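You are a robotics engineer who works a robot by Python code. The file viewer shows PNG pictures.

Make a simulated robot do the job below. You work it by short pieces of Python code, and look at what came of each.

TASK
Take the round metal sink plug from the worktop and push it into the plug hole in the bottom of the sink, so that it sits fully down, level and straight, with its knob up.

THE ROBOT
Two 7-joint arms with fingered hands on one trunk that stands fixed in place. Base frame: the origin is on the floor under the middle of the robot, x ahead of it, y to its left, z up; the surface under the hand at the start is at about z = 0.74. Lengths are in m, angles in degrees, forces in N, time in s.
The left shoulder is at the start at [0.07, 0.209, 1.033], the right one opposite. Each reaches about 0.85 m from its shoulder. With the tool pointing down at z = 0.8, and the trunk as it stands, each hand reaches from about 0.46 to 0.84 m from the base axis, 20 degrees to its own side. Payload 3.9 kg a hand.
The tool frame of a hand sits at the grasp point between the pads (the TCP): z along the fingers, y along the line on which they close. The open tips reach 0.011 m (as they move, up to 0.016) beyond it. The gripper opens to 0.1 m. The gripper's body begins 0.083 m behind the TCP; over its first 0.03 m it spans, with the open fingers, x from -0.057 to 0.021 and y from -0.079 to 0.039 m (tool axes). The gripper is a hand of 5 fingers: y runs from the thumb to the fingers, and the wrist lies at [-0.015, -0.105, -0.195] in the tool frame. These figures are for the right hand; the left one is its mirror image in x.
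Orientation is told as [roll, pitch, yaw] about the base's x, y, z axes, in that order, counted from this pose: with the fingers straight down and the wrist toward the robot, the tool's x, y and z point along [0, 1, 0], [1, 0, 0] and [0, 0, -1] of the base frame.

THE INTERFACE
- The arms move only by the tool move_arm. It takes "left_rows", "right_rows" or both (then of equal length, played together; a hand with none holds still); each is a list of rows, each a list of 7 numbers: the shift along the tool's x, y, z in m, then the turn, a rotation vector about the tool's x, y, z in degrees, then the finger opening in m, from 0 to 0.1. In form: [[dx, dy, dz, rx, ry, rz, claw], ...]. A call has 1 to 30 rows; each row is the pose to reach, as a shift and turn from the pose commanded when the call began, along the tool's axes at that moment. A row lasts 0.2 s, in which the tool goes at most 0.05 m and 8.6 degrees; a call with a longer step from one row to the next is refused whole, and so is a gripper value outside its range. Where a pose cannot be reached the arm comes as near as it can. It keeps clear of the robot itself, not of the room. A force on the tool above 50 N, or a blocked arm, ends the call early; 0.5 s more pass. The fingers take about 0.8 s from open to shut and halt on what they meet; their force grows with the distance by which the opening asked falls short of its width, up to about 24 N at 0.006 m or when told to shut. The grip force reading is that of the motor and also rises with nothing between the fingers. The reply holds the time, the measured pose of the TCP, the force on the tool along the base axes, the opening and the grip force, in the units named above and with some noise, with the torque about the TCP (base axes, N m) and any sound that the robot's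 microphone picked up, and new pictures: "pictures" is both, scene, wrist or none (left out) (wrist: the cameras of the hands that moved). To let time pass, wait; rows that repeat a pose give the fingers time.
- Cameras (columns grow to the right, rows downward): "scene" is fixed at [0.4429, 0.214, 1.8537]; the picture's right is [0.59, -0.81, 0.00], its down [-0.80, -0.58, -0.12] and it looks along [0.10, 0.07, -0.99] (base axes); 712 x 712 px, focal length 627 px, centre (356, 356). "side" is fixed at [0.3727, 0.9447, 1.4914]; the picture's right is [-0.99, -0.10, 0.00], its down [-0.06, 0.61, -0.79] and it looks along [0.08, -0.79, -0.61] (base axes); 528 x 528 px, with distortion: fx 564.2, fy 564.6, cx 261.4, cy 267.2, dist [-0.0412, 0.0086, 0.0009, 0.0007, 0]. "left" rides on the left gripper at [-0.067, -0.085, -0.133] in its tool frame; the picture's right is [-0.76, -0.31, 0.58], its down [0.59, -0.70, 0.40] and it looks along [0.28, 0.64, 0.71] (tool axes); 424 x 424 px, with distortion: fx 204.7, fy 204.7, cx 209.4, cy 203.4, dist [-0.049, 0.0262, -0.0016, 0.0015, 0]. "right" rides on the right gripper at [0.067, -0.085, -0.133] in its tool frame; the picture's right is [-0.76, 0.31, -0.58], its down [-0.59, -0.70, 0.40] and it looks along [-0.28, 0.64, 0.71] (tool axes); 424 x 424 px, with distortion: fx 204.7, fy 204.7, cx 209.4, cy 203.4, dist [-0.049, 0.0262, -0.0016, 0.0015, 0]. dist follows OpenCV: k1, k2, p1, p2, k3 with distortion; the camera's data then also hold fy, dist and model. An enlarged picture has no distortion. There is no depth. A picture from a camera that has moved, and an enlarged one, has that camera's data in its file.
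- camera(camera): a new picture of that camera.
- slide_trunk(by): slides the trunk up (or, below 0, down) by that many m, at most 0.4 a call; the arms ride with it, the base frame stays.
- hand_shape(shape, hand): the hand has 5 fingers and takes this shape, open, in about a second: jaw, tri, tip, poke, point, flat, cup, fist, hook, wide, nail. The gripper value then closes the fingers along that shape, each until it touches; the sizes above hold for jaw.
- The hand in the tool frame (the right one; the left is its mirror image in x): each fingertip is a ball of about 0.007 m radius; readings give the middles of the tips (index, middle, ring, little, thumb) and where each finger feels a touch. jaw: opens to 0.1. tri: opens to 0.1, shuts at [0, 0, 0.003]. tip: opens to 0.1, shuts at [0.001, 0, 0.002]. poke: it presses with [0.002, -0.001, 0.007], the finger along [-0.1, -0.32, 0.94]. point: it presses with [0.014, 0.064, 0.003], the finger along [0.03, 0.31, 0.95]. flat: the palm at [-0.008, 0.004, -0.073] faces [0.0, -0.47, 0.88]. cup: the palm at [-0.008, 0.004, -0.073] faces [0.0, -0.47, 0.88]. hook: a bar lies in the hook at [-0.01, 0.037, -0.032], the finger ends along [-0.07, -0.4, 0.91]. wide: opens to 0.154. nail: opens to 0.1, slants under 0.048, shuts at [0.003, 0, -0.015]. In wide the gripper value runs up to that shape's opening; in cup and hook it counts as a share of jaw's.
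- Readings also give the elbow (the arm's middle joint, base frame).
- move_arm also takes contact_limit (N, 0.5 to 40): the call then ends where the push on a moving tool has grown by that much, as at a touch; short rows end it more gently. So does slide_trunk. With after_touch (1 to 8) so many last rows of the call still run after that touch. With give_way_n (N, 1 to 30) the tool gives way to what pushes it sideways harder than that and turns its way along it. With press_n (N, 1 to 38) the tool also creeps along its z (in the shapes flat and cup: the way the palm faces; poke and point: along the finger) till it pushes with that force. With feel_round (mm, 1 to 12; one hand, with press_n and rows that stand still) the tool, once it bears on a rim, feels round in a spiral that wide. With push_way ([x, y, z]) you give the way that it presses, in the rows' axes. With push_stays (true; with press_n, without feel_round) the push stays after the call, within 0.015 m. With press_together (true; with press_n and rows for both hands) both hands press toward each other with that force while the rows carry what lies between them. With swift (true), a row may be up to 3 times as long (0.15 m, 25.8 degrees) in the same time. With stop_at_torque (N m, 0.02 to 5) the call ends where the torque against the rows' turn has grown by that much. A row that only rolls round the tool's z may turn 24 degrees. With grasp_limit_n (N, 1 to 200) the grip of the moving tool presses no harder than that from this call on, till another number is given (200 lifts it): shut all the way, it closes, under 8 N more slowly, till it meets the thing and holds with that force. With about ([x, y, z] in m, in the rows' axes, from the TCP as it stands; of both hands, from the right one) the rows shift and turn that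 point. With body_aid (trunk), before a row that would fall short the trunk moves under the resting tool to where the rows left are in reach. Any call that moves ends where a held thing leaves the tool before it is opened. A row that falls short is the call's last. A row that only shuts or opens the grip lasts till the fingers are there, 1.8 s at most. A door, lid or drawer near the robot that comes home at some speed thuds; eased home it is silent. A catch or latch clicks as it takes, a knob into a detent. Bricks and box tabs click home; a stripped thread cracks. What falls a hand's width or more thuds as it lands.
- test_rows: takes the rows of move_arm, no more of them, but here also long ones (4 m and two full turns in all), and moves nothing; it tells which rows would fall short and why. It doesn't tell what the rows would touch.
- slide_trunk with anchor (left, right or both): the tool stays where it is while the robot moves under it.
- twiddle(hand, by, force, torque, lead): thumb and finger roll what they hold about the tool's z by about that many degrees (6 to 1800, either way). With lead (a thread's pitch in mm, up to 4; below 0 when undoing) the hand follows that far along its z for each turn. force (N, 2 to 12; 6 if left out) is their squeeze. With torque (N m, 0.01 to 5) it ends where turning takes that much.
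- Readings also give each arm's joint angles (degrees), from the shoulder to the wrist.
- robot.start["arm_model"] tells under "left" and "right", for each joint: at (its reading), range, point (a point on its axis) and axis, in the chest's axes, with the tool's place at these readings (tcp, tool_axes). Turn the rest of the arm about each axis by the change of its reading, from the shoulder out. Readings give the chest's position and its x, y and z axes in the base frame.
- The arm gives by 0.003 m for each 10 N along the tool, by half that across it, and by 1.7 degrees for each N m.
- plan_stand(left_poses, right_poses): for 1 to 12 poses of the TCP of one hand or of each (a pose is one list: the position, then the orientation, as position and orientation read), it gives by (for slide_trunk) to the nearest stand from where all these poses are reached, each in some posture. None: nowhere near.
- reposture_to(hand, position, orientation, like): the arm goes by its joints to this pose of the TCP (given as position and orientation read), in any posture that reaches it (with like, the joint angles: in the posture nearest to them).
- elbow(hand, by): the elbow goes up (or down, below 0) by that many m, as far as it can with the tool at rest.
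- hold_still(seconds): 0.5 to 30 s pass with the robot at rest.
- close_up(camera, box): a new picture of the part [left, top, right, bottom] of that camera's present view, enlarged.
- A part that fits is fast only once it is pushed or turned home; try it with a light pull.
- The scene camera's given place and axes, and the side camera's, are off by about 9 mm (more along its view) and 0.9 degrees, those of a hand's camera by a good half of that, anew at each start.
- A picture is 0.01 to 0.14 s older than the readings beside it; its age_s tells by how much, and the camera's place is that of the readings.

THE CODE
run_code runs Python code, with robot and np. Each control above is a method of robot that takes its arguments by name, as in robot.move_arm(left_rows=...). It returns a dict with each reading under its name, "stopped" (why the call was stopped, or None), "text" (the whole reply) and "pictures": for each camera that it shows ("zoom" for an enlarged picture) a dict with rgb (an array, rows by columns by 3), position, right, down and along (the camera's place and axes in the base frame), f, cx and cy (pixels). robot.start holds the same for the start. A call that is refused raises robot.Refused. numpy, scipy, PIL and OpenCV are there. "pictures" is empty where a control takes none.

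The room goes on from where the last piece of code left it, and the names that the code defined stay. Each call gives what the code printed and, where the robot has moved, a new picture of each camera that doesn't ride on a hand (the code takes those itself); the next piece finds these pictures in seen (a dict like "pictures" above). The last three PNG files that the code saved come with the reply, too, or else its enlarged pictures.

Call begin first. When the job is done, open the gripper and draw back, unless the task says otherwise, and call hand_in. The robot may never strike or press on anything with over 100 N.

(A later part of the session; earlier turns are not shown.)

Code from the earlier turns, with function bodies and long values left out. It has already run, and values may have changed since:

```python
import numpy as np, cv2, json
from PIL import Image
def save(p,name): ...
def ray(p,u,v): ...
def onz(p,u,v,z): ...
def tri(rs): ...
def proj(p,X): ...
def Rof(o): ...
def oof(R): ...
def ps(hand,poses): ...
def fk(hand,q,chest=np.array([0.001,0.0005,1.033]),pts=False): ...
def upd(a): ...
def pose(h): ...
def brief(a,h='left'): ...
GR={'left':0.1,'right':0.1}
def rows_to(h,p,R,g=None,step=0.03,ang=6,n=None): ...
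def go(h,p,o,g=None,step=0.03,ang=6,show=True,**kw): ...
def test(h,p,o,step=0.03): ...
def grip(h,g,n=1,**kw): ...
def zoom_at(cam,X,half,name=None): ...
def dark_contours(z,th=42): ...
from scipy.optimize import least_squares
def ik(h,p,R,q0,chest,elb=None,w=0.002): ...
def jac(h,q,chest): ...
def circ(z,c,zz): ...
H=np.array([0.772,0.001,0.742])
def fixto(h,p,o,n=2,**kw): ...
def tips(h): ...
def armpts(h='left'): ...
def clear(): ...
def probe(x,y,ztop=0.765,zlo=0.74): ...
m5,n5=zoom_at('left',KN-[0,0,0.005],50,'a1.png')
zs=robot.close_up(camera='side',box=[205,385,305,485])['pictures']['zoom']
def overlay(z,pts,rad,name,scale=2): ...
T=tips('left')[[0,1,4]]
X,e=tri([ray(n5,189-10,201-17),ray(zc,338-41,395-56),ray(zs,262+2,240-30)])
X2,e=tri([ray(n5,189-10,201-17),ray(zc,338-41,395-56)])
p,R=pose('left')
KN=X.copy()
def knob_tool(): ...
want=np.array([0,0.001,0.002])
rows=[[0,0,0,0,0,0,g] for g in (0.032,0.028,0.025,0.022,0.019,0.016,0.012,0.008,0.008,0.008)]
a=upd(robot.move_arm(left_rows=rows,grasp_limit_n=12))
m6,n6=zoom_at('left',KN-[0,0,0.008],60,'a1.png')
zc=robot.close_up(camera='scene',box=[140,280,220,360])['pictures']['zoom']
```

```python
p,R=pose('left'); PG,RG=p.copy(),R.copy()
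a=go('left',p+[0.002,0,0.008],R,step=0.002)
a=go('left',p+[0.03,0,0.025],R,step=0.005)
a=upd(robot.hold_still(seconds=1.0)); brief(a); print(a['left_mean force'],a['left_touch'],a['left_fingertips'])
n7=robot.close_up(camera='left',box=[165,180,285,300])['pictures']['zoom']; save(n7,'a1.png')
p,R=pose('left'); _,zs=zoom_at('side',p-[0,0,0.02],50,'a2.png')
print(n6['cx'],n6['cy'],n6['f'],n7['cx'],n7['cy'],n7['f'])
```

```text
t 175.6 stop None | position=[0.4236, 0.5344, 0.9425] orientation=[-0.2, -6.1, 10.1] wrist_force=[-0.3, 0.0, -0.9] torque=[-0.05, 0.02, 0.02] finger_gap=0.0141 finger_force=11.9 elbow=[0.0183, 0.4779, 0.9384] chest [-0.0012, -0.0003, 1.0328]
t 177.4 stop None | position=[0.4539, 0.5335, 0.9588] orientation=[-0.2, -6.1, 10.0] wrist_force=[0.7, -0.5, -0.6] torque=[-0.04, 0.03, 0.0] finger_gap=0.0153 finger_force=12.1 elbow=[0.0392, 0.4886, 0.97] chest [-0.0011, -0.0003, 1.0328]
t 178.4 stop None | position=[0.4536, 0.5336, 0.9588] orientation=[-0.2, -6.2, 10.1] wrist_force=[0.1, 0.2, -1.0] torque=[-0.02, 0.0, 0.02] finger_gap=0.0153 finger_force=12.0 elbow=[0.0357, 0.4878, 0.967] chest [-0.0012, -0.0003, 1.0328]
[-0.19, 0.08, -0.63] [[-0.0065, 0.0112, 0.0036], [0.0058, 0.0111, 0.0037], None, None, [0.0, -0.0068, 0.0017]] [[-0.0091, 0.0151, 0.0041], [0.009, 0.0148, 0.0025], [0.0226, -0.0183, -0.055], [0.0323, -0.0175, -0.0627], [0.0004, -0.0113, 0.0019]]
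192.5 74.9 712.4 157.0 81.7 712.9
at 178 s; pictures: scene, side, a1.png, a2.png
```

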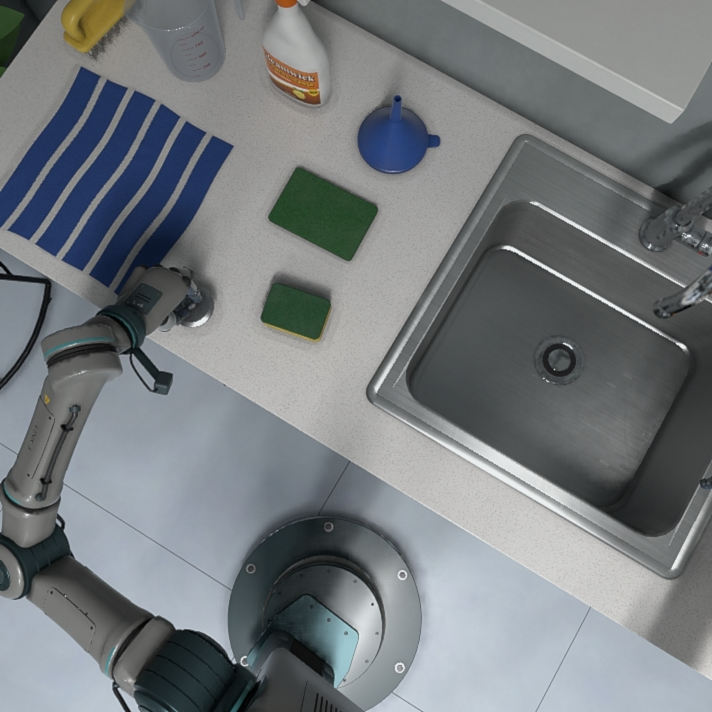

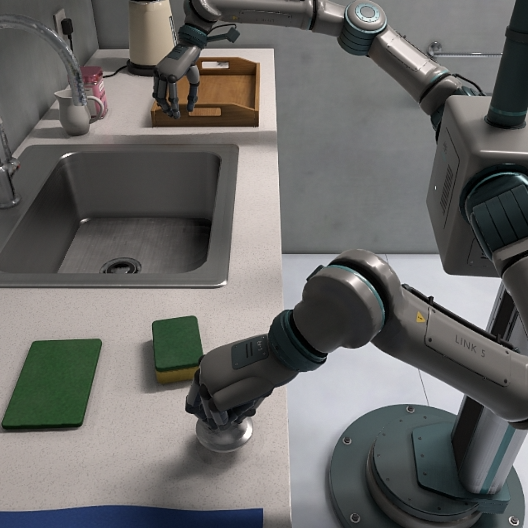

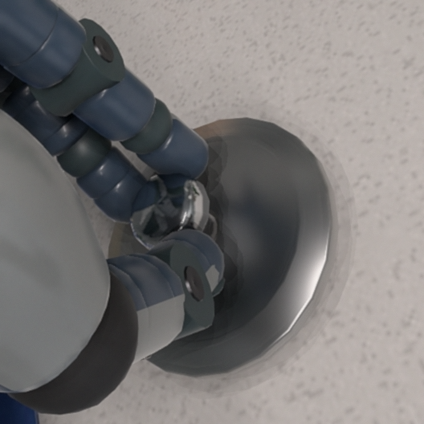

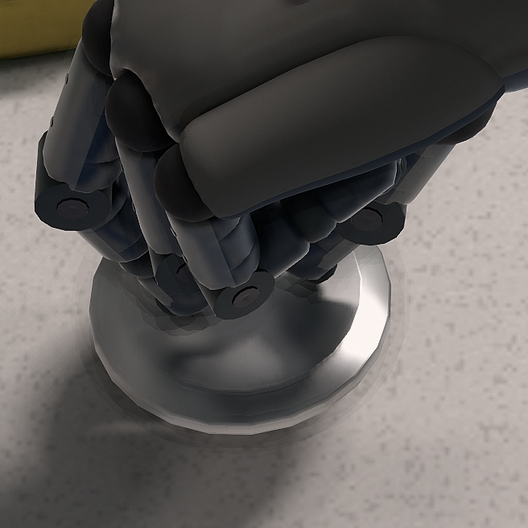

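```python
def chk(a): print('   ',a['left_joint angles'],[t is not None for t in a.get('left_touch',[])])
a=go('left',[0.48,0.53,1.02],[0,-6,12],step=0.007,ang=1.5); chk(a)
a=go('left',[0.55,0.43,1.04],[0,-6,12],step=0.007,ang=1.5); chk(a)
a=go('left',[0.63,0.27,1.03],[0,-6,3],step=0.008,ang=1.5); chk(a)
a=go('left',[0.68,0.11,1.0],[0,-6,-9],step=0.008,ang=1.5); chk(a)
n8=robot.close_up(camera='left',box=[165,180,285,300])['pictures']['zoom']; save(n8,'a1.png')
p,R=pose('left'); pr,zr=zoom_at('right',p-[0,0,0.02],36,'a2.png'); save(pr,'a3.png')
```

```text
t 180.9 stop None | position=[0.4775, 0.53, 1.0207] orientation=[0.4, -5.7, 11.9] wrist_force=[0.0, -0.5, 0.1] torque=[0.0, -0.01, -0.03] finger_gap=0.0153 finger_force=12.1 elbow=[0.0698, 0.4959, 1.0152] chest [-0.0012, -0.0003, 1.0328]
    [146.0, 97.7, 67.7, 98.8, -71.3, -98.7, 41.7] [True, True, False, False, True]
t 184.9 stop None | position=[0.5508, 0.4309, 1.0385] orientation=[0.0, -6.0, 11.9] wrist_force=[0.0, 0.1, -0.1] torque=[-0.02, 0.04, -0.02] finger_gap=0.0163 finger_force=11.9 elbow=[0.125, 0.4854, 1.0823] chest [-0.0011, -0.0003, 1.0328]
    [142.2, 80.5, 63.2, 98.3, -72.3, -90.0, 55.1] [True, True, False, False, True]
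t 190.0 stop None | position=[0.6306, 0.2692, 1.0338] orientation=[-0.2, -6.4, 3.0] wrist_force=[0.6, 0.1, -0.8] torque=[-0.01, 0.01, -0.02] finger_gap=0.0157 finger_force=11.9 elbow=[0.2104, 0.4374, 1.1549] chest [-0.001, -0.0003, 1.0328]
    [135.0, 55.9, 61.0, 92.6, -71.0, -74.9, 60.6] [True, True, False, False, True]
t 194.8 stop None | position=[0.6805, 0.1101, 0.9986] orientation=[0.0, -5.5, -8.8] wrist_force=[-0.4, -0.1, -1.5] torque=[0.01, 0.01, 0.0] finger_gap=0.0165 finger_force=8.6 elbow=[0.2867, 0.3438, 1.1646] chest [0.0012, 0.0006, 1.0361]
    [123.9, 33.6, 65.1, 80.7, -70.3, -64.9, 58.0] [True, True, False, False, True]
at 195 s; pictures: scene, side, a1.png, a2.png, a3.png
```

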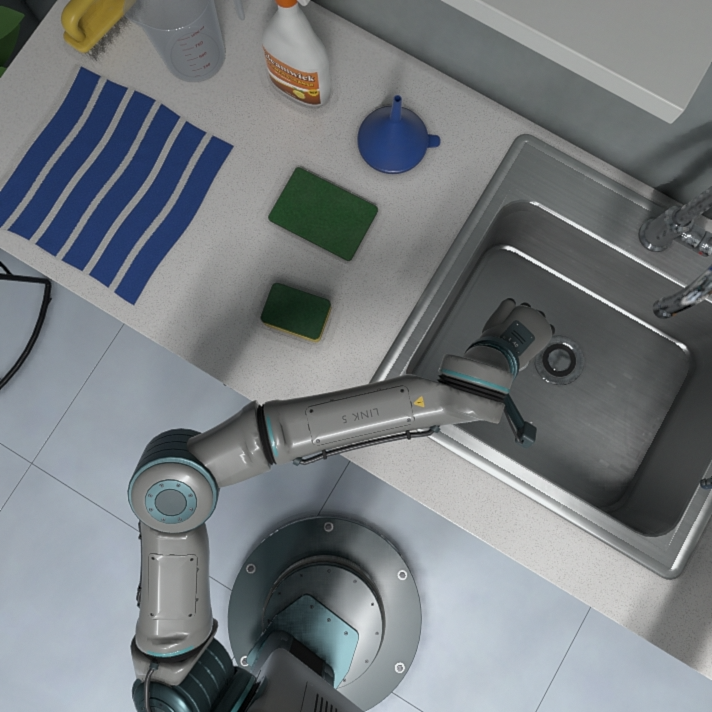

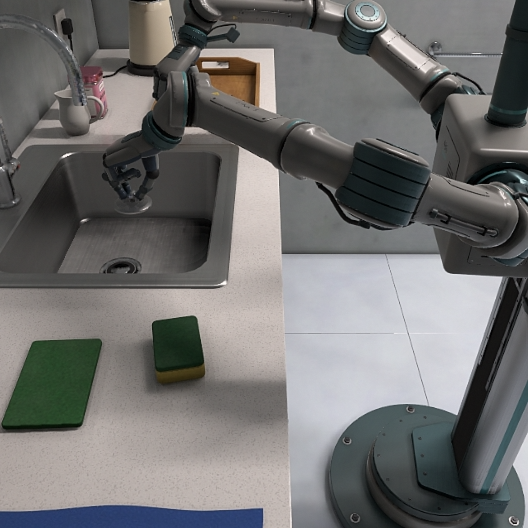

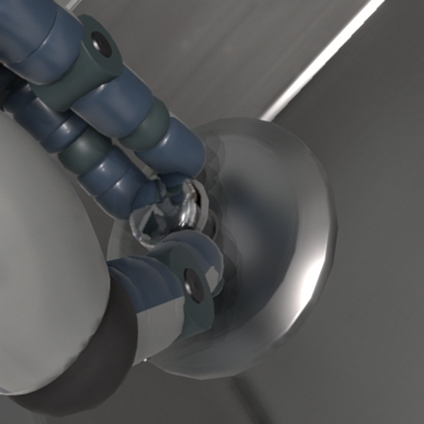

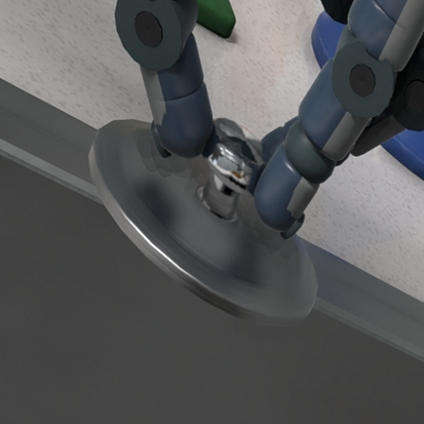

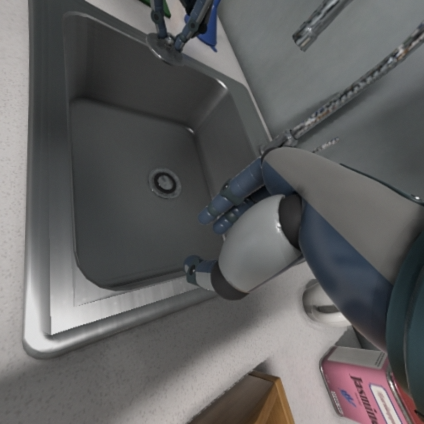

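```python
print(test('right',[0.66,-0.18,0.99],[0,-28,60],0.01))
a=go('right',[0.66,-0.18,0.99],[0,-28,60],step=0.01,ang=2.5)
a=go('left',[0.66,0.12,1.11],[0,-6,-9],step=0.008,ang=1.5); chk(a)
a=upd(robot.hold_still(seconds=0.5))
p,R=pose('left'); pr,zr=zoom_at('right',p-[0,0,0.02],35,'a2.png'); save(pr,'a3.png'); print(pr['position'])
```

```text
every row is in reach
right fingertips at the last pose, as now bent (base frame): [[0.665, -0.158, 0.996], [0.68, -0.166, 0.996], [0.693, -0.175, 1.001], [0.705, -0.186, 1.011], [0.65, -0.196, 0.976]]
t 197.6 stop None | position=[0.661, -0.1784, 0.9893] orientation=[-0.3, -27.9, 60.0] wrist_force=[-0.1, 0.4, 0.7] torque=[0.0, -0.01, 0.0] finger_gap=0.0274 finger_force=0.2 elbow=[0.2532, -0.4227, 1.1072] chest [0.0011, 0.0008, 1.0361]
t 200.9 stop None | position=[0.6583, 0.12, 1.1111] orientation=[0.0, -6.3, -9.2] wrist_force=[0.3, -0.3, -1.0] torque=[0.0, 0.01, 0.0] finger_gap=0.0165 finger_force=8.1 elbow=[0.2672, 0.3405, 1.1969] chest [0.0009, -0.0007, 1.0332]
    [131.7, 32.4, 70.1, 73.7, -57.8, -78.0, 53.9] [True, True, False, False, True]
[ 0.5326 -0.2644  1.0668]
at 201 s; pictures: scene, side, a2.png, a3.png
```

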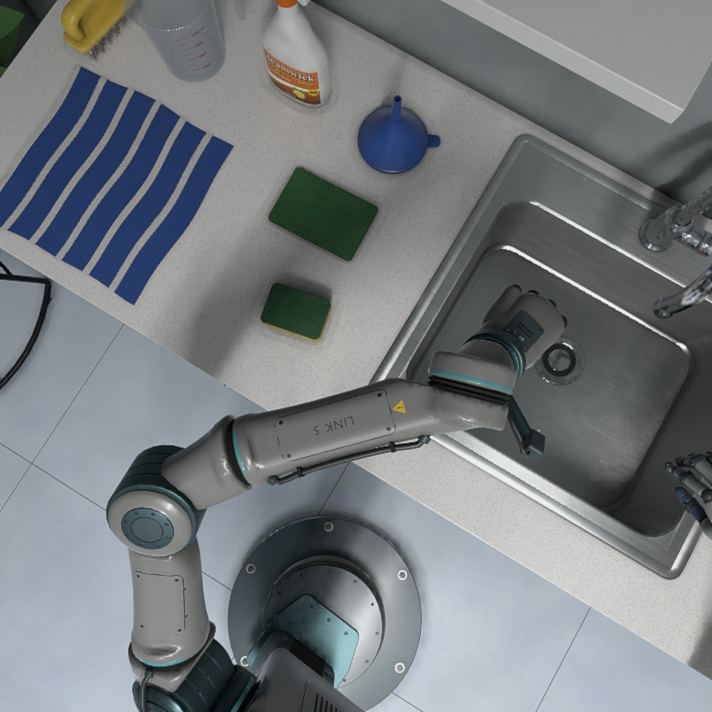

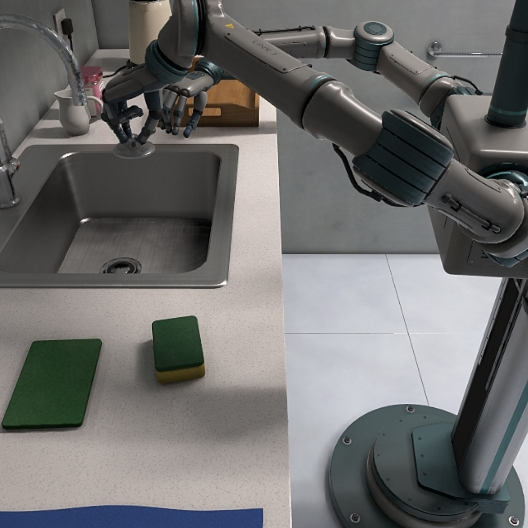

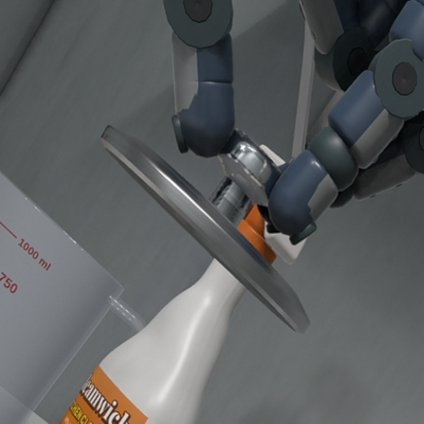

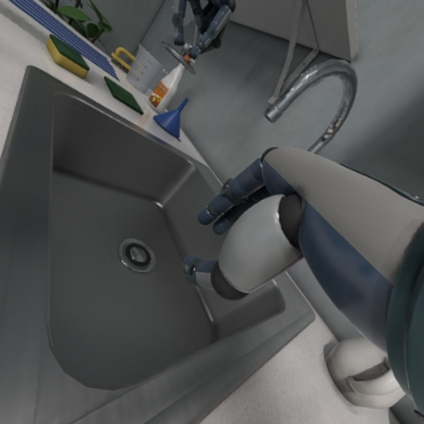

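```python
OP=[0,-6,-10]
a=go('left',[0.70,0.07,0.96],OP,step=0.009,ang=1.5); chk(a)
a=go('right',[0.67,-0.18,0.98],[0,-10,58],step=0.01,ang=2.5)
a=go('left',[0.75,0.03,0.87],OP,step=0.008,ang=1.5); chk(a); print(clear())
print(test('left',[0.771,0.001,0.765],OP,0.01))
a=go('left',[0.770,0.002,0.805],OP,step=0.006,ang=1.5,contact_limit=5); chk(a); print(clear())
a=upd(robot.hold_still(seconds=0.5))
n9=robot.close_up(camera='left',box=[165,170,335,340])['pictures']['zoom']; save(n9,'a1.png')
pr,zr=zoom_at('right',H+[0,0,0.02],40,'a2.png')
```

```text
t 205.7 stop None | position=[0.7001, 0.0712, 0.9602] orientation=[0.0, -6.0, -9.7] wrist_force=[-0.3, -0.2, -0.1] torque=[-0.02, -0.01, 0.0] finger_gap=0.0165 finger_force=8.8 elbow=[0.3121, 0.3117, 1.1566] chest [-0.0005, -0.0003, 1.035]
    [119.1, 26.5, 64.0, 75.7, -74.3, -59.6, 59.6] [True, True, False, False, True]
t 207.7 stop None | position=[0.6693, -0.1804, 0.9802] orientation=[0.2, -10.1, 58.1] wrist_force=[0.3, 0.3, 0.6] torque=[-0.01, 0.01, -0.02] finger_gap=0.0274 finger_force=0.0 elbow=[0.2795, -0.378, 1.1479] chest [-0.0005, -0.0001, 1.035]
t 210.8 stop None | position=[0.7495, 0.0301, 0.8691] orientation=[0.0, -5.9, -10.2] wrist_force=[0.1, 0.5, -0.2] torque=[-0.02, -0.04, 0.0] finger_gap=0.0165 finger_force=8.6 elbow=[0.351, 0.2485, 1.0986] chest [-0.0007, 0.0006, 1.0332]
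    [106.1, 13.3, 62.4, 57.4, -77.8, -50.5, 54.9] [True, True, False, False, True]
[0.565 0.108 1.062]
every row is in reach
left fingertips at the last pose, as now bent (base frame): [[0.786, -0.011, 0.763], [0.788, 0.006, 0.764], [0.751, 0.027, 0.818], [0.754, 0.036, 0.826], [0.76, 0.002, 0.762]]
t 214.3 stop None | position=[0.7704, 0.0016, 0.806] orientation=[0.0, -6.0, -10.2] wrist_force=[0.2, 0.0, -0.9] torque=[-0.03, -0.04, 0.02] finger_gap=0.0165 finger_force=8.7 elbow=[0.3584, 0.1988, 1.0514] chest [-0.0008, 0.0006, 1.0332]
    [96.6, 3.0, 60.9, 41.3, -77.2, -45.3, 49.5] [True, True, False, False, True]
[0.565 0.084 1.006]
at 215 s; pictures: scene, side, a1.png, a2.png
```

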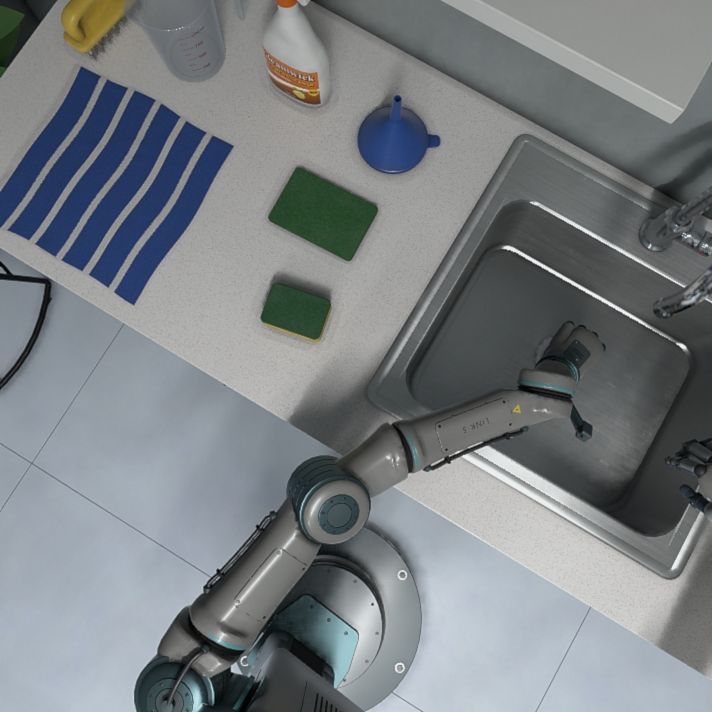

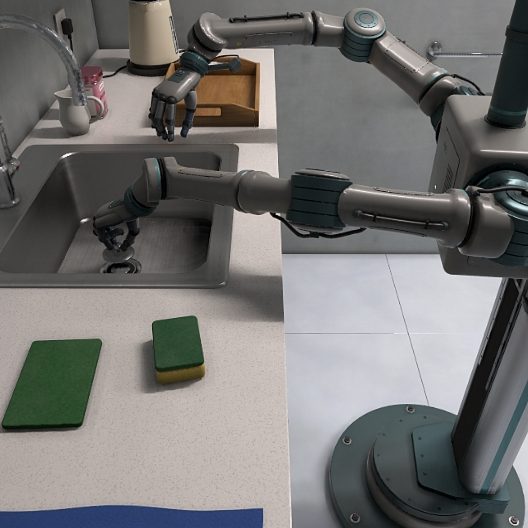

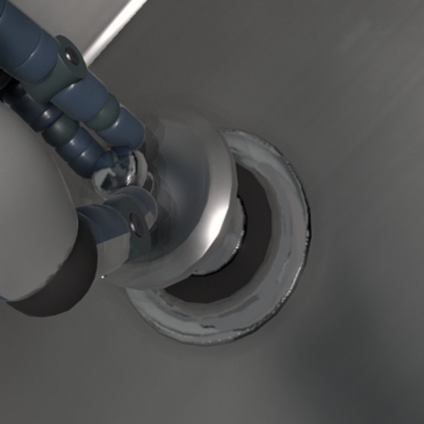

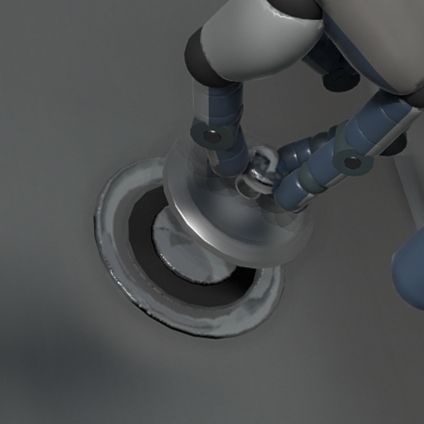

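```python
def fit3(z,pts,r,z0):
    def f(c): 
        Pn=np.array([onz(z,u,v,c[2]) for u,v in pts]); return (np.linalg.norm(Pn[:,:2]-c[:2],axis=1)-r)*1000
    c0,_,_=circ(z,pts,z0); s=least_squares(f,[c0[0],c0[1],z0]); return s.x.round(4),np.std(s.fun).round(2)
def show(z,circles,name,scale=2,pts=()):
    im=cv2.resize(np.asarray(z['rgb']).astype(np.uint8),None,fx=scale,fy=scale,interpolation=cv2.INTER_CUBIC)
    im=np.clip(im.astype(float)*1.5,0,255).astype(np.uint8)
    th=np.linspace(0,2*np.pi,72)
    for c,r_,col in circles:
        q=proj(z,np.array(c)+r_*np.c_[np.cos(th),np.sin(th),0*th])
        for u,v in q: cv2.circle(im,(int(round((u+.5)*scale-.5)),int(round((v+.5)*scale-.5))),1,col,-1)
    Image.fromarray(im).save(name)
rimL=[(160,115),(190,112),(218,128),(235,160),(238,195),(228,230),(205,260),(175,283),(140,290),(110,284)]
flL=[(235,129),(270,143),(298,175),(311,225),(303,275),(275,318),(235,340),(200,346),(160,333),(130,303)]
rimR=[(165,158),(164,190),(180,222),(210,250),(250,268),(285,264),(308,245),(314,222),(180,138)]
flR=[(160,157),(125,168),(100,195),(94,230),(110,275),(145,312),(190,335),(230,337),(265,322),(283,290)]
p,R=pose('left'); print(p)
for z,rim,fl in((n9,rimL,flL),(zr,rimR,flR)):
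    print('fit3 plug',fit3(z,rim,0.0352,0.78),'hole',fit3(z,fl,0.0452,0.742))
    for dz in (0.023,0.026): print(dz,circ(z,rim,p[2]-dz))
    print('hole z .742',circ(z,fl,0.742))
cp=circ(n9,rimL,p[2]-0.025)[0]; ch=circ(n9,flL,0.742)[0]
show(n9,[([*cp,p[2]-0.025],0.0352,(255,0,0)),([*ch,0.742],0.0452,(0,255,0)),([*ch,0.742],0.0307,(0,255,0))],'a1.png')
cp=circ(zr,rimR,p[2]-0.025)[0]; ch=circ(zr,flR,0.742)[0]
show(zr,[([*cp,p[2]-0.025],0.0352,(255,0,0)),([*ch,0.742],0.0452,(0,255,0)),([*ch,0.742],0.0307,(0,255,0))],'a2.png')
```

```text
[0.7706 0.0017 0.8063]
fit3 plug (array([7.751e-01, 1.000e-04, 7.759e-01]), np.float64(0.64)) hole (array([ 7.710e-01, -5.000e-04,  7.422e-01]), np.float64(0.27))
0.023 (array([ 0.7695, -0.0023]), 0.0335, 0.0006)
0.026 (array([ 0.7718, -0.0013]), 0.0342, 0.0006)
hole z .742 (array([ 7.711e-01, -4.000e-04]), 0.0452, 0.0003)
fit3 plug (array([0.776 , 0.0033, 0.7762]), np.float64(0.48)) hole (array([ 7.735e-01, -2.000e-04,  7.395e-01]), np.float64(0.29))
0.023 (array([ 0.7711, -0.0021]), 0.0344, 0.0005)
0.026 (array([7.732e-01, 2.000e-04]), 0.0347, 0.0005)
hole z .742 (array([ 0.7719, -0.0019]), 0.0449, 0.0003)
at 215 s; pictures: a1.png, a2.png
```

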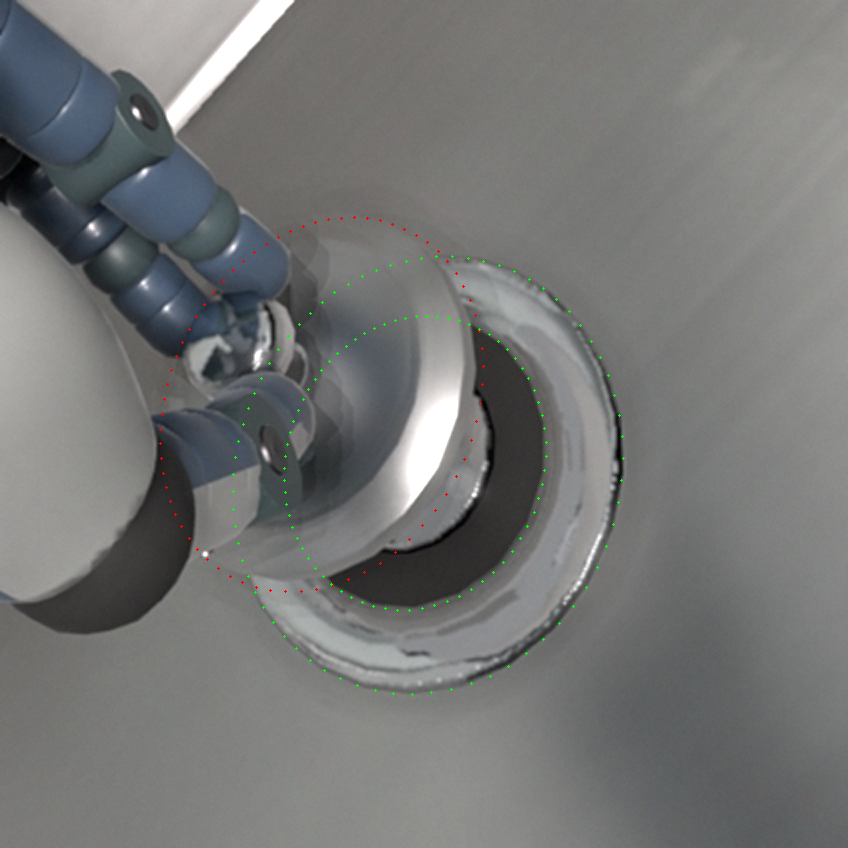

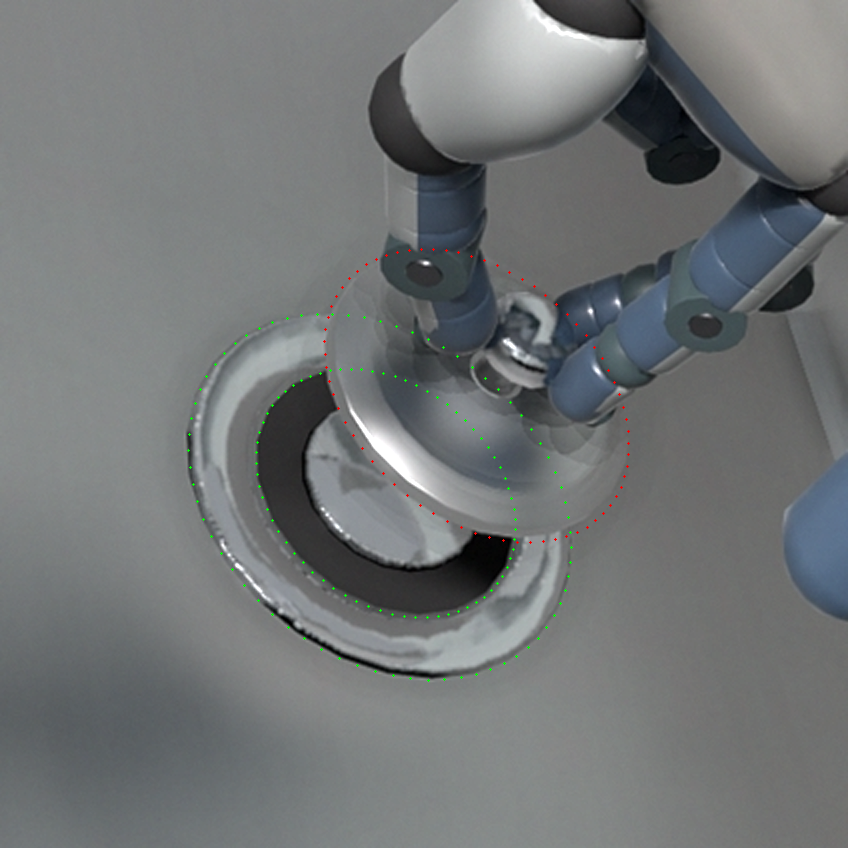

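```python
a=upd(robot.elbow(hand='left',by=0.02)); brief(a); chk(a)
a=go('left',[0.7685,0.001,0.787],OP,step=0.004,ang=1.5,contact_limit=3); chk(a); print(clear())
a=upd(robot.hold_still(seconds=0.5))
a=go('left',[0.7685,0.001,0.777],OP,step=0.002,ang=1.5,contact_limit=2.5); chk(a); print(clear())
a=upd(robot.hold_still(seconds=0.5)); brief(a)
n10=robot.close_up(camera='left',box=[150,160,310,320])['pictures']['zoom']
pr,zr=zoom_at('right',H+[0,0,0.005],36)
show(n10,[([0.7711,-0.0004,0.742],0.0452,(0,255,0))],'a1.png')
show(zr,[([0.7719,-0.0019,0.742],0.0452,(0,255,0))],'a2.png')
```

```text
t 215.8 stop None | position=[0.7704, -0.0001, 0.8059] orientation=[0.0, -6.0, -10.2] wrist_force=[-0.6, 1.1, -0.7] torque=[0.03, 0.01, 0.03] finger_gap=0.0165 finger_force=8.1 elbow=[0.3606, 0.1891, 1.0685] chest [-0.0003, 0.0007, 1.0337]
    [100.3, 0.1, 49.1, 40.9, -65.7, -40.4, 47.1] [True, True, False, False, True]
t 217.2 stop None | position=[0.7675, 0.0009, 0.784] orientation=[0.0, -6.0, -10.2] wrist_force=[0.0, -0.5, -0.2] torque=[-0.01, 0.01, 0.04] finger_gap=0.0165 finger_force=8.6 elbow=[0.3563, 0.1876, 1.061] chest [-0.0007, 0.0006, 1.0337]
    [99.1, -0.1, 47.1, 41.6, -67.1, -37.9, 48.4] [True, True, False, False, True]
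[0.565 0.081 0.993]
t 218.9 stop None | position=[0.7686, 0.0032, 0.7775] orientation=[0.0, -6.1, -9.7] wrist_force=[-0.7, 0.2, -0.8] torque=[0.0, -0.02, 0.0] finger_gap=0.0161 finger_force=8.6 elbow=[0.3587, 0.1879, 1.0522] chest [-0.0006, 0.0007, 1.0337]
    [98.1, -0.7, 46.7, 40.2, -67.1, -37.5, 48.5] [True, True, False, False, True]
[0.565 0.081 0.987]
t 219.4 stop None | position=[0.7683, 0.003, 0.7773] orientation=[0.0, -6.1, -9.7] wrist_force=[0.4, -0.4, -0.4] torque=[-0.02, -0.04, 0.01] finger_gap=0.0161 finger_force=8.6 elbow=[0.3587, 0.1879, 1.0522] chest [-0.0007, 0.0007, 1.0337]
at 219 s; pictures: scene, side, a1.png, a2.png
```

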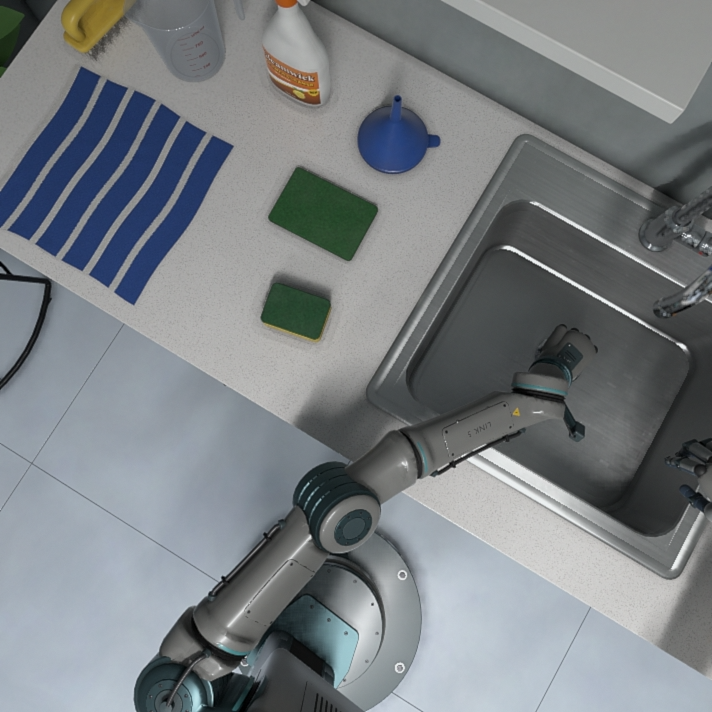

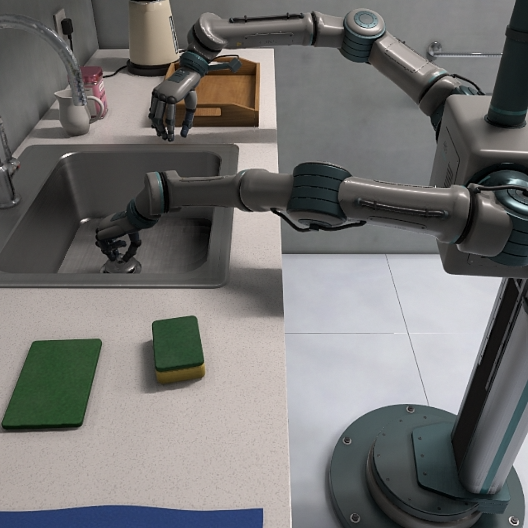

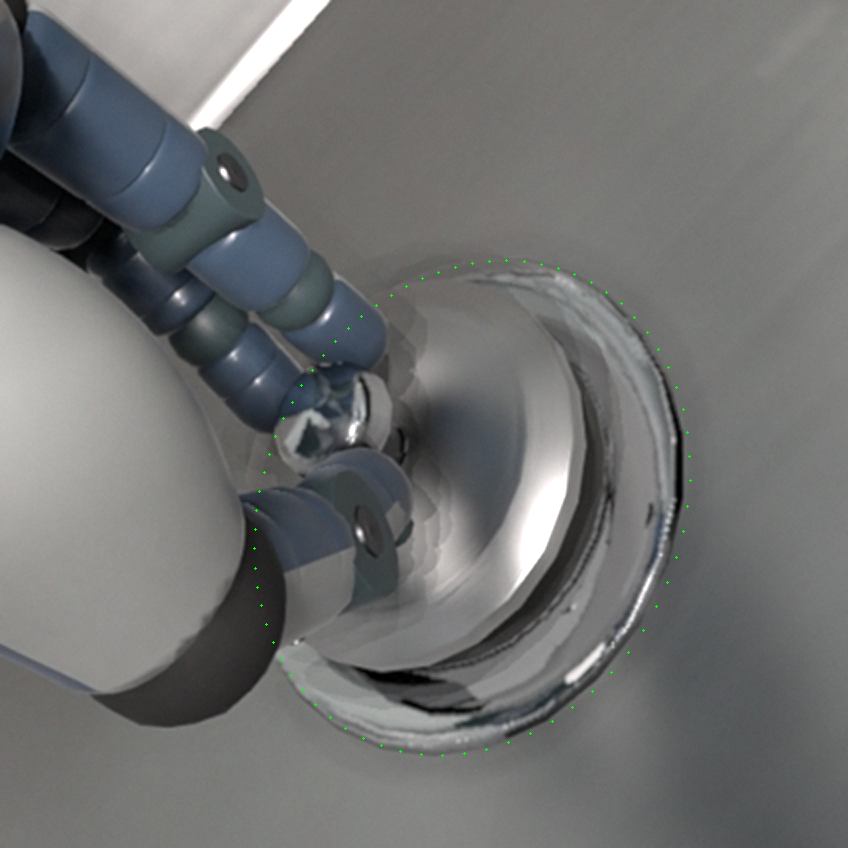

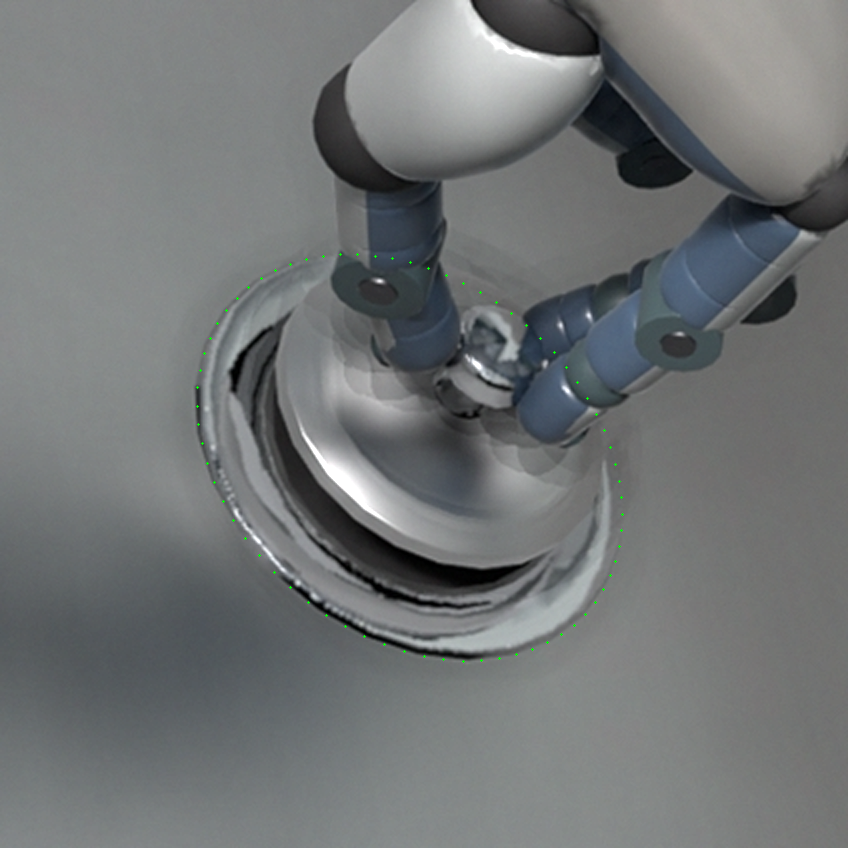

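```python
def half(pts): return [((u+.5)/2-.5,(v+.5)/2-.5) for u,v in pts]
rimL=half([(430,280),(490,283),(535,315),(570,365),(587,430),(580,500),(552,565),(505,622),(450,657),(395,671),(340,665),(300,642)])
flL=half([(510,263),(570,272),(630,320),(670,390),(683,470),(672,550),(635,630),(570,702),(500,743),(430,754),(360,735),(300,685)])
rimR=half([(305,290),(280,335),(275,385),(292,440),(330,493),(385,538),(445,563),(505,567),(560,548),(595,505)])
flR=half([(330,254),(265,272),(215,320),(196,390),(208,470),(250,540),(315,605),(395,648),(480,659),(555,640),(605,585),(618,520)])
p,R=pose('left')
for z,rim,fl in((n10,rimL,flL),(zr,rimR,flR)):
    hc=circ(z,fl,0.742); print('hole',hc,fit3(z,fl,0.0452,0.742),'plug',fit3(z,rim,0.0352,0.75))
    for dz in (0.025,0.027,0.029): c=circ(z,rim,p[2]-dz); print('  ',dz,c,'off',(c[0]-hc[0]).round(4))
```

```text
hole (array([7.715e-01, 1.000e-04]), 0.0449, 0.0003) (array([7.723e-01, 4.000e-04, 7.409e-01]), np.float64(0.26)) plug (array([0.772 , 0.0008, 0.7544]), np.float64(0.29))
   0.025 (array([0.7735, 0.0015]), 0.0357, 0.0003) off [0.002  0.0014]
   0.027 (array([0.7751, 0.0021]), 0.0362, 0.0003) off [0.0036 0.002 ]
   0.029 (array([0.7766, 0.0027]), 0.0366, 0.0003) off [0.0051 0.0026]
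hole (array([ 0.7717, -0.0016]), 0.0453, 0.0004) (array([ 0.7714, -0.0019,  0.7425]), np.float64(0.35)) plug (array([0.7745, 0.0042, 0.7486]), np.float64(0.2))
   0.025 (array([0.7722, 0.0016]), 0.0348, 0.0002) off [0.0005 0.0032]
   0.027 (array([0.7734, 0.003 ]), 0.035, 0.0002) off [0.0017 0.0046]
   0.029 (array([0.7747, 0.0044]), 0.0352, 0.0002) off [0.003 0.006]
at 219 s; pictures: none, as the robot has not moved
```

```python
def rel(h,dw,n,g=None,**kw):
    p,R=pose(h); d=R.T@np.array(dw,float); g=GR[h] if g is None else g
    rows=[[*map(float,d*(i/n)),0,0,0,g] for i in range(1,n+1)]
    return upd(robot.move_arm(**{h+'_rows':rows},**kw))
a=rel('left',[0,-0.002,0],2); brief(a)
a=rel('left',[0,0,-0.016],16,contact_limit=2.5); brief(a); chk(a)
a=upd(robot.hold_still(seconds=0.5)); brief(a); print(a['left_mean force'],a['left_fingertips'])
n11=robot.close_up(camera='left',box=[150,160,310,320])['pictures']['zoom']
pr,zr=zoom_at('right',H+[0,0,0.005],36)
show(n11,[([0.7715,0.0001,0.742],0.0452,(0,255,0)),([0.7715,0.0001,0.743],0.0352,(255,0,0))],'a1.png')
show(zr,[([0.7717,-0.0016,0.742],0.0452,(0,255,0)),([0.7717,-0.0016,0.743],0.0352,(255,0,0))],'a2.png')
```

```text
t 220.0 stop None | position=[0.7689, 0.0007, 0.7769] orientation=[0.0, -6.1, -9.6] wrist_force=[0.6, 0.0, -0.8] torque=[0.01, 0.0, -0.01] finger_gap=0.0161 finger_force=8.2 elbow=[0.3584, 0.1844, 1.0549] chest [-0.0008, 0.0007, 1.0337]
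t 223.5 stop None | position=[0.7695, -0.0001, 0.7643] orientation=[0.0, -6.2, -9.7] wrist_force=[-0.7, 0.5, 0.5] torque=[0.03, 0.0, 0.01] finger_gap=0.0161 finger_force=8.1 elbow=[0.3593, 0.1778, 1.0468] chest [-0.0011, 0.0007, 1.0337]
    [96.3, -1.8, 45.9, 38.4, -67.2, -36.4, 48.4] [True, True, False, False, True]
t 224.0 stop None | position=[0.7694, -0.0002, 0.7642] orientation=[0.0, -6.1, -9.6] wrist_force=[-0.3, 2.1, 1.6] torque=[0.02, 0.01, 0.0] finger_gap=0.0161 finger_force=8.2 elbow=[0.3593, 0.1778, 1.0468] chest [-0.0011, 0.0008, 1.0337]
[-0.61, 1.11, 1.03] [[-0.0081, 0.0163, 0.0042], [0.0083, 0.0154, 0.0041], [0.0226, -0.0183, -0.055], [0.0323, -0.0175, -0.0627], [-0.0002, -0.0119, 0.0014]]
at 224 s; pictures: scene, side, a1.png, a2.png
```

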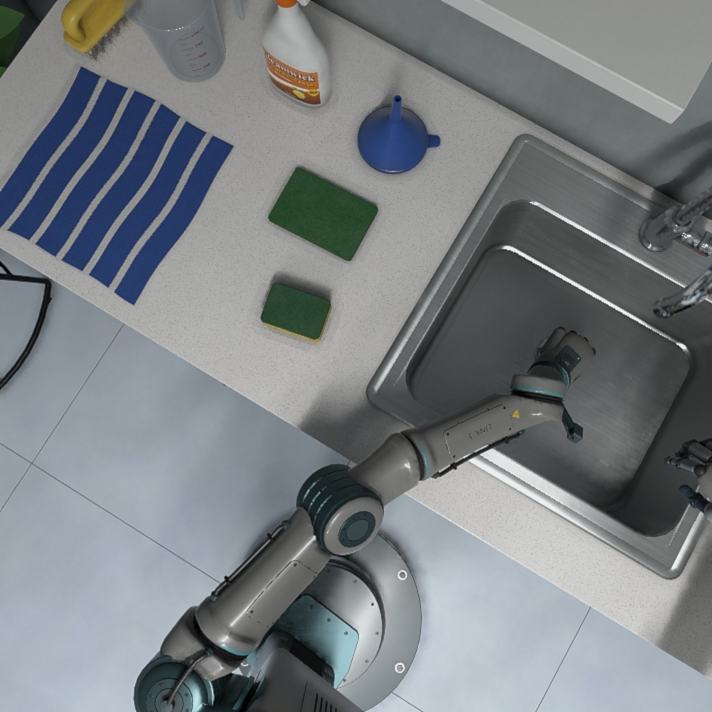

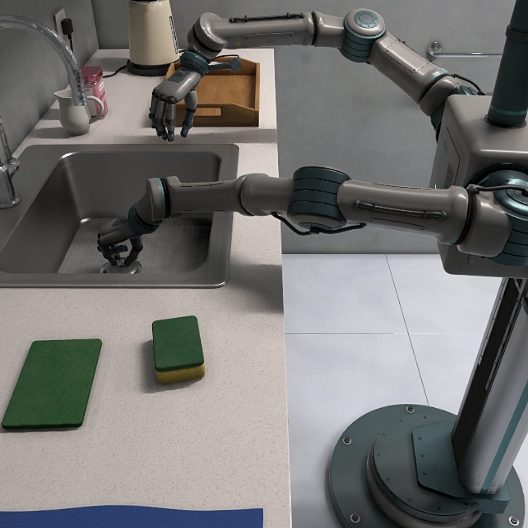

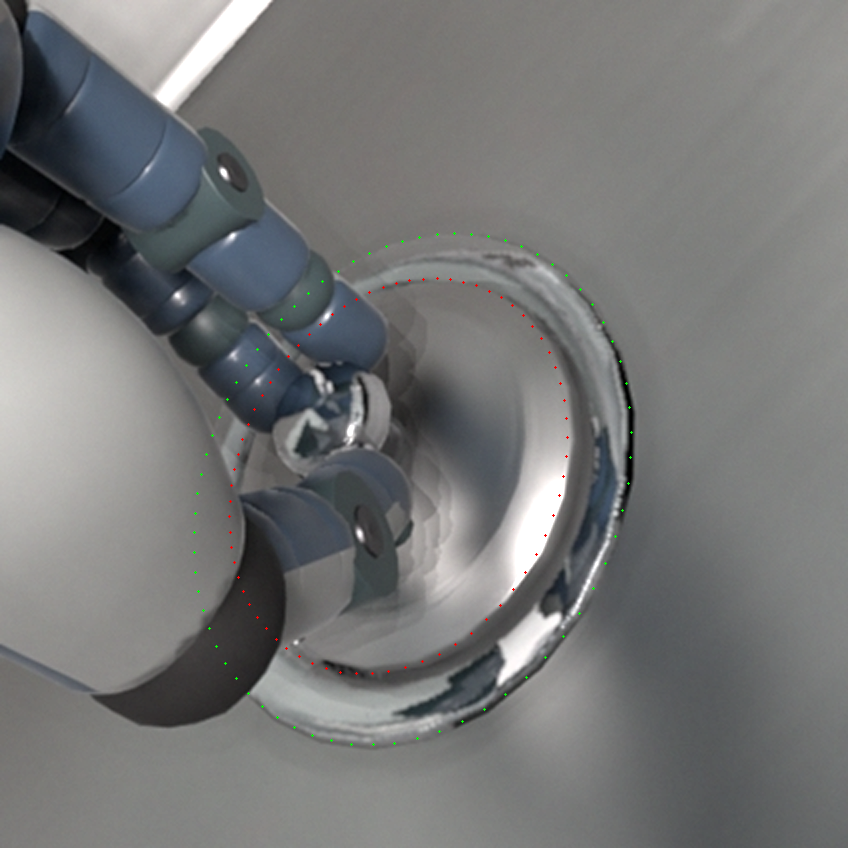

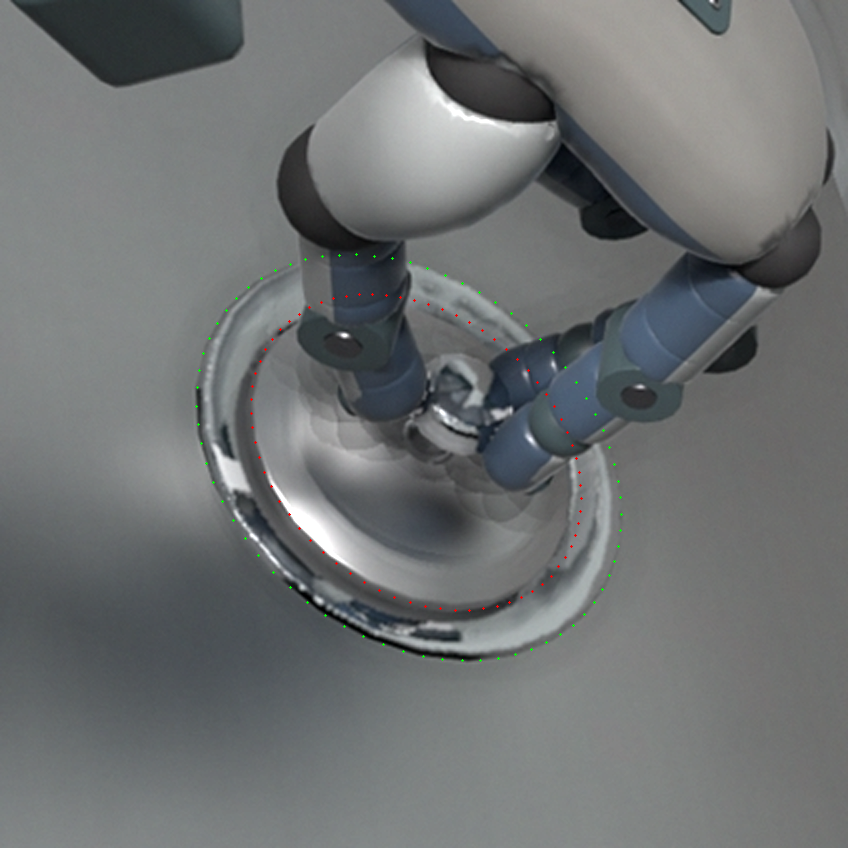

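```python
a=rel('left',[-0.0003,0.0008,0],2); brief(a)
for i in range(6):
    a=rel('left',[0,0,-0.001],2,contact_limit=6)
    st=a['stopped']; snd=[l for l in a['text'].split('\n') if 'sound' in l.lower() or 'click' in l.lower()]
    a=upd(robot.hold_still(seconds=0.5))
    print(a['left_position'],a['left_mean force'],a['left_finger_force'],np.array(a['left_fingertips'])[[0,1,4]].tolist(),st,snd)
    if a['left_mean force'][2]>6: break
print(a['text'])
n12=robot.close_up(camera='left',box=[150,160,310,320])['pictures']['zoom']
pr,zr=zoom_at('right',H+[0,0,0.005],36)
show(n12,[],'a1.png'); show(zr,[],'a2.png')
```

```text
t 224.8 stop None | position=[0.7693, -0.0001, 0.7639] orientation=[0.0, -6.1, -9.7] wrist_force=[0.2, 0.7, 1.3] torque=[0.0, 0.05, -0.02] finger_gap=0.0171 finger_force=8.5 elbow=[0.3578, 0.179, 1.0428] chest [-0.001, 0.0008, 1.0337]
[0.7703, 0.0004, 0.7642] [0.34, 0.46, 3.14] 12.2 [[-0.0087, 0.0151, 0.0043], [0.008, 0.0152, 0.0026], [-0.0006, -0.0125, 0.0003]] None []
[0.7703, 0.0004, 0.7642] [0.5, 0.45, 3.73] 12.1 [[-0.0087, 0.0151, 0.0043], [0.008, 0.0152, 0.0026], [-0.0006, -0.0125, 0.0003]] None []
[0.7704, 0.0004, 0.7639] [-0.03, -0.09, 5.81] 11.8 [[-0.0087, 0.0151, 0.0043], [0.008, 0.0152, 0.0026], [-0.0006, -0.0125, 0.0003]] None []
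[0.7704, 0.0004, 0.7639] [0.05, -0.05, 5.88] 12.2 [[-0.0087, 0.0151, 0.0043], [0.008, 0.0152, 0.0026], [-0.0006, -0.0125, 0.0003]] None []
[0.7686, 0.0005, 0.7644] [1.11, 1.05, 6.97] 12.0 [[-0.0087, 0.0163, 0.0043], [0.008, 0.0152, 0.0026], [-0.0016, -0.0107, 0.0008]] None []
t: 230.7
left_position: [0.7686, 0.0005, 0.7644]
left_orientation: [-0.1, -6.4, -9.5]
left_wrist_force: [1.1, 1.0, 7.4]
left_mean force: [1.11, 1.05, 6.97]
left_torque: [-0.01, -0.01, 0.02]
left_finger_gap: 0.0163
left_finger_force: 12.0
left_shape: tri
left_fingertips: [[-0.0087, 0.0163, 0.0043], [0.008, 0.0152, 0.0026], [0.0226, -0.0183, -0.055], [0.0323, -0.0175, -0.0627], [-0.0016, -0.0107, 0.0008]]
left_touch: [[-0.0073, 0.0119, 0.0025], [0.0048, 0.0121, 0.0029], -, -, [0.0004, -0.0059, 0.0018]]
left_joint angles: [96.4, -1.7, 45.3, 38.9, -67.6, -35.8, 49.0]
left_elbow: [0.3593, 0.1781, 1.0454]
right_position: [0.669, -0.1816, 0.9816]
right_orientation: [0.1, -10.1, 58.3]
right_wrist_force: [0.0, -0.5, -0.9]
right_mean force: [-0.19, -0.12, 0.55]
right_torque: [0.0, -0.01, 0.05]
right_finger_gap: 0.0274
right_finger_force: 0.1
right_shape: jaw
right_fingertips: [[0.0047, 0.0221, 0.0051], [-0.0109, 0.0219, 0.0041], [-0.0272, 0.0231, -0.0008], [-0.0427, 0.0254, -0.0112], [0.0, -0.0237, 0.0034]]
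right_joint angles: [121.8, 40.1, 55.0, 64.0, -9.0, -66.3, -35.0]
right_elbow: [0.2809, -0.3759, 1.1442]
trunk travel left (down, up): [-0.676, 0.164]
chest position: [-0.0015, 0.001, 1.0328]
chest axes: [[1.0, 0.0, 0.001], [0.0, 1.0, -0.0002], [-0.001, 0.0002, 1.0]]
at 231 s; pictures: scene, side, a1.png, a2.png
```

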